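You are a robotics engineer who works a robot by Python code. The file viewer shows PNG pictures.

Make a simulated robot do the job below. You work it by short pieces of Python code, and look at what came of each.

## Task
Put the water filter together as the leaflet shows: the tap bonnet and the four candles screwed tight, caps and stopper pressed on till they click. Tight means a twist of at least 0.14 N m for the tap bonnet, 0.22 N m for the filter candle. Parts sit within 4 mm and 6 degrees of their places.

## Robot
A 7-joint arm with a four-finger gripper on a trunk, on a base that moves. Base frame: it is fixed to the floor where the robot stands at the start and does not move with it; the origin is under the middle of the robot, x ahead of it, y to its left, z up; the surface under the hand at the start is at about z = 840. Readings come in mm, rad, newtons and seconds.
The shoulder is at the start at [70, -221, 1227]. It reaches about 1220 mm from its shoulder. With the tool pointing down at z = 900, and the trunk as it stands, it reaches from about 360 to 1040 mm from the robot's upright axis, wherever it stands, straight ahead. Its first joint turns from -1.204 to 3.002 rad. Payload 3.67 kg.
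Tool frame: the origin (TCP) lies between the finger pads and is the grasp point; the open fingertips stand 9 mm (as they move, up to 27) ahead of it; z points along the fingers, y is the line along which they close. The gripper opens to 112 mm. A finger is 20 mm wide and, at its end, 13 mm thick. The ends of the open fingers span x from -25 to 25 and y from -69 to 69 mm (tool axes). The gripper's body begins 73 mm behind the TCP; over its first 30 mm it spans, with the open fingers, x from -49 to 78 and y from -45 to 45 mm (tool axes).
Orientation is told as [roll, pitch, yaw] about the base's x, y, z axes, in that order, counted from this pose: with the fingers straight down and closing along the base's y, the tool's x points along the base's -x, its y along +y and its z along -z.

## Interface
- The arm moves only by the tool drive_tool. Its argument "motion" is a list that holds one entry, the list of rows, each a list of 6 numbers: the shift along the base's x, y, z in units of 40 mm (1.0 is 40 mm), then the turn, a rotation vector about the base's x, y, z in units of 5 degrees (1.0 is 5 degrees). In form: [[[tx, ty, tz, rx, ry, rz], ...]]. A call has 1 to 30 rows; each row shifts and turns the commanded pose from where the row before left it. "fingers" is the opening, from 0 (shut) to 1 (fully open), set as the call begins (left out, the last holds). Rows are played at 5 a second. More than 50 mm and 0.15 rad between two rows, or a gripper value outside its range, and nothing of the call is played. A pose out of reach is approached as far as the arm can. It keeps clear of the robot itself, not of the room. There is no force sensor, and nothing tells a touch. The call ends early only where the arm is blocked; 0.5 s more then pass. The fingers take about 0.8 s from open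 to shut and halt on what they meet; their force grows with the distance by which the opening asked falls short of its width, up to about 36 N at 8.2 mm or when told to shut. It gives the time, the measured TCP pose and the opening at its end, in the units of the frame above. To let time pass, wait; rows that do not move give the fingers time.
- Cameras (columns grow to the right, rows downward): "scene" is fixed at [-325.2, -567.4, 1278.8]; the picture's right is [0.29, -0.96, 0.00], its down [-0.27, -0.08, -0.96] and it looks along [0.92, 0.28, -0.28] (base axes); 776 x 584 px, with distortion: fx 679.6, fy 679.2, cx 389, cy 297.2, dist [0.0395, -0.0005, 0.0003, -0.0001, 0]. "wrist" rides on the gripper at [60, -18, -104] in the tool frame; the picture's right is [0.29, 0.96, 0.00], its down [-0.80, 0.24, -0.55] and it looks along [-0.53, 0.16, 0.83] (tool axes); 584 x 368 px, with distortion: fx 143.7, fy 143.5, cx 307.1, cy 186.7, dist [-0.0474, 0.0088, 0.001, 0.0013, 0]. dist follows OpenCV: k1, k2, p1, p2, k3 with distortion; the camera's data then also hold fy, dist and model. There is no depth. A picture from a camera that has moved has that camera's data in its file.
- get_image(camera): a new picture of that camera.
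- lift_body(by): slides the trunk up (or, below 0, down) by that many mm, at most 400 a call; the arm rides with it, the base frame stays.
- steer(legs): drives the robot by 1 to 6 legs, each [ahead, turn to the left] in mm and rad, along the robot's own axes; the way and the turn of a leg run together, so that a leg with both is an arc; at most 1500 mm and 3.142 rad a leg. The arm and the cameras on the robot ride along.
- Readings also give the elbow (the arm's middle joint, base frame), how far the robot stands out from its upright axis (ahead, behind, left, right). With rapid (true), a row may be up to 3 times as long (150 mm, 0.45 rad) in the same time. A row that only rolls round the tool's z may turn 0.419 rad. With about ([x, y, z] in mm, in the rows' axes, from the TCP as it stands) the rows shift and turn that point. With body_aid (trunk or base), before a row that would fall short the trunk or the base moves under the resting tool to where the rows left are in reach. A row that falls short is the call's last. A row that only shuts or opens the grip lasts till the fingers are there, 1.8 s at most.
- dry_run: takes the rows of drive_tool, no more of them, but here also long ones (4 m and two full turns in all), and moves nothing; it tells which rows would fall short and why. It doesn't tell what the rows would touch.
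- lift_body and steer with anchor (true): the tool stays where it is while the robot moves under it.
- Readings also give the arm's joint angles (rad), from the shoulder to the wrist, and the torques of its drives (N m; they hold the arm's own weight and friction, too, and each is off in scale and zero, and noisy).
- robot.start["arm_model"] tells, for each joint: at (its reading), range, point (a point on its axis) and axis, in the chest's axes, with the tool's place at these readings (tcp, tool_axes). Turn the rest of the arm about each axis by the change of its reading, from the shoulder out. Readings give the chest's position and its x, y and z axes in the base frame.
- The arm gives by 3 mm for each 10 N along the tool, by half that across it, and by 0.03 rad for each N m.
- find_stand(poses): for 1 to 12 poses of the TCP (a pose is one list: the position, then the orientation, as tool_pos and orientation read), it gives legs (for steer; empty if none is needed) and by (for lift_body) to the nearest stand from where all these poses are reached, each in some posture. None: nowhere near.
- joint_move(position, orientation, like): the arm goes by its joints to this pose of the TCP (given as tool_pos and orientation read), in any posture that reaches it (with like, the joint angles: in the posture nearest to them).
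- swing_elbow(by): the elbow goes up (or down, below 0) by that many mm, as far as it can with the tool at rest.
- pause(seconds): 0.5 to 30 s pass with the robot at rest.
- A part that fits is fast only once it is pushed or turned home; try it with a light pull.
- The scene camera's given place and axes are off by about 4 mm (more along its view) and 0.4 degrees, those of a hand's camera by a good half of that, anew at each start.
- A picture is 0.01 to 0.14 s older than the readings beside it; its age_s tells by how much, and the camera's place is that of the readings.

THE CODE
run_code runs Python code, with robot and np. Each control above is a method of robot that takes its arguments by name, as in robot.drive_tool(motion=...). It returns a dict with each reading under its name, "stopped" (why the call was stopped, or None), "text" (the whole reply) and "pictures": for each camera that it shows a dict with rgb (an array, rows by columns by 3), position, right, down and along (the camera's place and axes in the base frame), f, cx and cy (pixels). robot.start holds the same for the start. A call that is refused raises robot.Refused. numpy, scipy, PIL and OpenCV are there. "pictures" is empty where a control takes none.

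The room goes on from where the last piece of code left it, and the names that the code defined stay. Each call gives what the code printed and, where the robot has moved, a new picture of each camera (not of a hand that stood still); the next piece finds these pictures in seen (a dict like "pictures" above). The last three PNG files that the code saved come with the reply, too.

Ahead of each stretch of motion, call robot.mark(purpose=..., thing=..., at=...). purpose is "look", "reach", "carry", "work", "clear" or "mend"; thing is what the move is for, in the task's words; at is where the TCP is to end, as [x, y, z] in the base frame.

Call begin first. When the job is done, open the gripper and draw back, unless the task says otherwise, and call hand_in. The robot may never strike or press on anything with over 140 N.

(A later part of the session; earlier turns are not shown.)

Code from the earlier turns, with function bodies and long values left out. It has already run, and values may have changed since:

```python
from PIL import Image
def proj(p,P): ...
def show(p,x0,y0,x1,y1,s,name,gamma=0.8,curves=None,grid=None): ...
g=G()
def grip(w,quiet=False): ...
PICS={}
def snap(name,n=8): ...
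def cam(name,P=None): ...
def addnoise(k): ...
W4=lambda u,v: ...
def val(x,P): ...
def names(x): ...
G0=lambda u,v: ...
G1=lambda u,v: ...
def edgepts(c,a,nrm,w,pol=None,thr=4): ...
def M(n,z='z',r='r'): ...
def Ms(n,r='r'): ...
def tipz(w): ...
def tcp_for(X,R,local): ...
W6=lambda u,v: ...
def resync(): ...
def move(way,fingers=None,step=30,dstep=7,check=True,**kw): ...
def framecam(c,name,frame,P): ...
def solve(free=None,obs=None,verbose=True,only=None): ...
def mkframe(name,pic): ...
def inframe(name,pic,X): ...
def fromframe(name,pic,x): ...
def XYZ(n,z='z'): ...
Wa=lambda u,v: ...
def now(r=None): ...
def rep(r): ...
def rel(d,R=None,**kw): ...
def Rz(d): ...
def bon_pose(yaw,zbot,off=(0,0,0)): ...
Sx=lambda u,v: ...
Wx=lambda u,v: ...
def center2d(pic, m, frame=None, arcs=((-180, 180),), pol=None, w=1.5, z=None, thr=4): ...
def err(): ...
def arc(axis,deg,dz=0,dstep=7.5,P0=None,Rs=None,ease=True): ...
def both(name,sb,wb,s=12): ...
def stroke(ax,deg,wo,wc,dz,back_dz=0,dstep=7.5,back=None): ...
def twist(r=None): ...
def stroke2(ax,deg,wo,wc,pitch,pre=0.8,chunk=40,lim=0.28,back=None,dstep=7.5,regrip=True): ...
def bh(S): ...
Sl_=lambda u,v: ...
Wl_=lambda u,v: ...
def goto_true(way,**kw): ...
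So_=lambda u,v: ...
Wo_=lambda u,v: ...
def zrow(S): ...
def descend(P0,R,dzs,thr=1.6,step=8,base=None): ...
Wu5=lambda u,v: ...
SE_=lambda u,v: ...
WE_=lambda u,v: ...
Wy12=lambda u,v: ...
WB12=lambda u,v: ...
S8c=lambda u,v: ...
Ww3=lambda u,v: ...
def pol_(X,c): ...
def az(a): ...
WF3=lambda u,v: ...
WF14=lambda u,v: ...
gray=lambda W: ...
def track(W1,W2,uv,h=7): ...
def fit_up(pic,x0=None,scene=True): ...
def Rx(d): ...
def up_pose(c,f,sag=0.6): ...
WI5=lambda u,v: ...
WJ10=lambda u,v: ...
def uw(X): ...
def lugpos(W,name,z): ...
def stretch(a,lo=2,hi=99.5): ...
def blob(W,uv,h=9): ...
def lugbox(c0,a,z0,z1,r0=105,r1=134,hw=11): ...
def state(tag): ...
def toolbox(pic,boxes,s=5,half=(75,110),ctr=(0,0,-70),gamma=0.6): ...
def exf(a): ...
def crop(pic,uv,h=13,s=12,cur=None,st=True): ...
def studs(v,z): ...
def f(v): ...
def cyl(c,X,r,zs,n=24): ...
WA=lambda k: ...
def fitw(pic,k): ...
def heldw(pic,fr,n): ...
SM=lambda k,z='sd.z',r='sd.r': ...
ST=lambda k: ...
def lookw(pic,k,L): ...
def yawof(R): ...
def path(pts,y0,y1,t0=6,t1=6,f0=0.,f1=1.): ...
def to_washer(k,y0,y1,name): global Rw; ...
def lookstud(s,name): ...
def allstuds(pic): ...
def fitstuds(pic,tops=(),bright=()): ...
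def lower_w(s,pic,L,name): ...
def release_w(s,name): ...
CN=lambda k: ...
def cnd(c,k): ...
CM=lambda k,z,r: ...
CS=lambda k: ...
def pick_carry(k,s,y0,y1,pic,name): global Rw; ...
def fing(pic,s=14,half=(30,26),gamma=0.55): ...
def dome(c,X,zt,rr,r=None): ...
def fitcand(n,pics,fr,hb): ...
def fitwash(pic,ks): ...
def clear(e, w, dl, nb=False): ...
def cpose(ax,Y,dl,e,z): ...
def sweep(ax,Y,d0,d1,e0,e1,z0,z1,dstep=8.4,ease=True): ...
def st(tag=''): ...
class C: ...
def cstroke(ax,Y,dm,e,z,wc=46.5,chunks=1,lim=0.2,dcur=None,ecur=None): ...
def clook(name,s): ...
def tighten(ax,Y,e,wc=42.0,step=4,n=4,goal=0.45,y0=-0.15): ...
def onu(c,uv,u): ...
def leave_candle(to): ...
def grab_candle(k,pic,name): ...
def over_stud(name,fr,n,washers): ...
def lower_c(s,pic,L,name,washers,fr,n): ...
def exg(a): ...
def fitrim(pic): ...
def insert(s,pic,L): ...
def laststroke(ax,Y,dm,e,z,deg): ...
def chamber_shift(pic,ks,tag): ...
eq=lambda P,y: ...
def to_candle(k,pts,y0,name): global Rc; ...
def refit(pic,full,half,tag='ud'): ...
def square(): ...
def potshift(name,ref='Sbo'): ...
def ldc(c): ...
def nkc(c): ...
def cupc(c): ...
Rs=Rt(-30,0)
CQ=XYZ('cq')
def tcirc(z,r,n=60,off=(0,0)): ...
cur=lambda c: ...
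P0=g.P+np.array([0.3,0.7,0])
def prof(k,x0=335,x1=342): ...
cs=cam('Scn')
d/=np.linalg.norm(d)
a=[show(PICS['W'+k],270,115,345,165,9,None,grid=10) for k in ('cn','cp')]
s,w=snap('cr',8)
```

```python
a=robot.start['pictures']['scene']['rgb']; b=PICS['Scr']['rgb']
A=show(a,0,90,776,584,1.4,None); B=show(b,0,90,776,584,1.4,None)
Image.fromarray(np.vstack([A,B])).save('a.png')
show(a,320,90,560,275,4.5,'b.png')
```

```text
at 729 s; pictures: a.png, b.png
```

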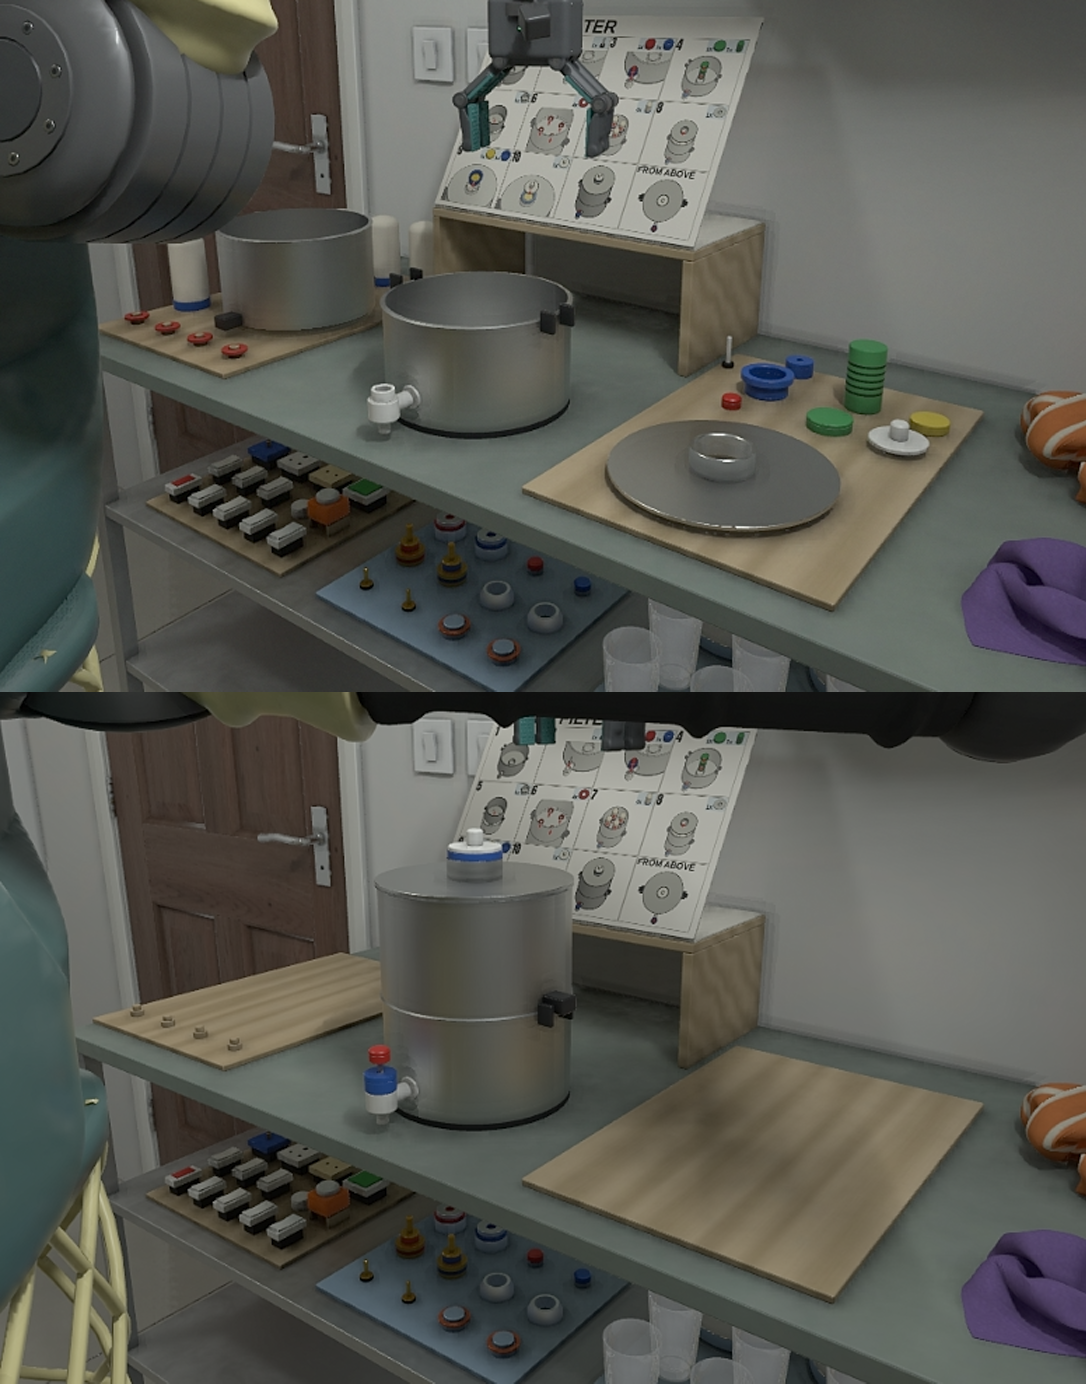

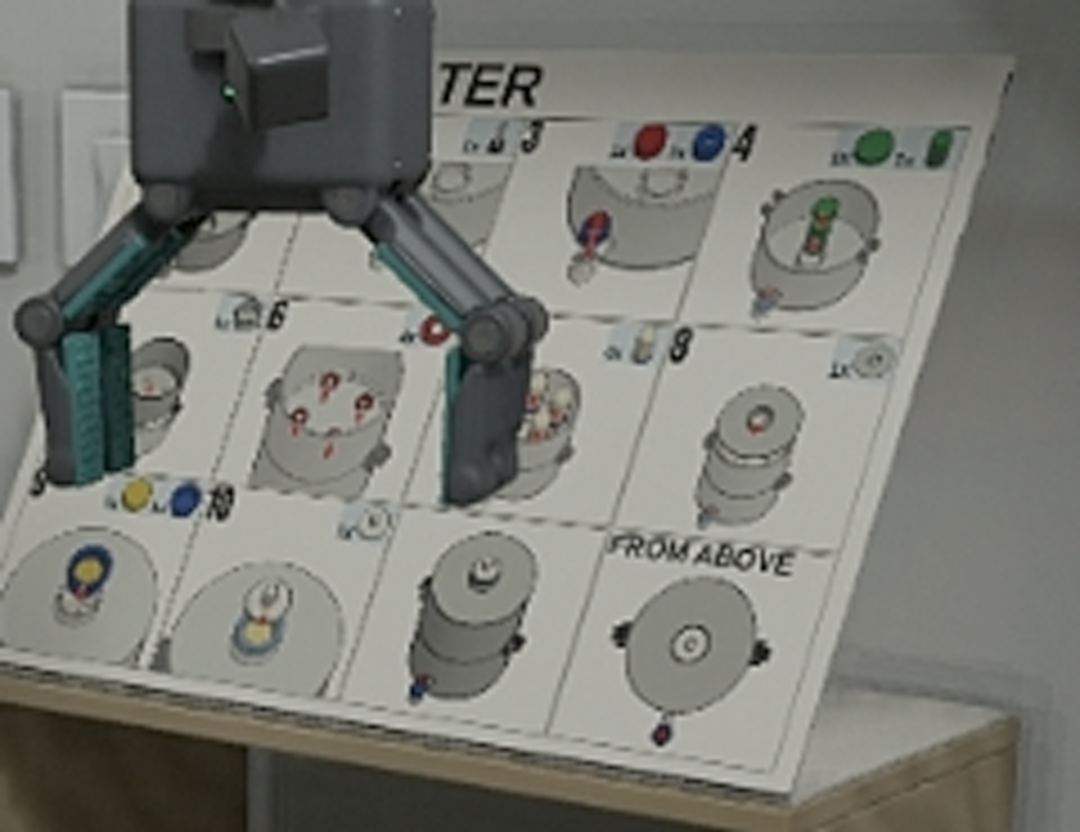

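Request:
hand_in()

```text
Handed in.
```

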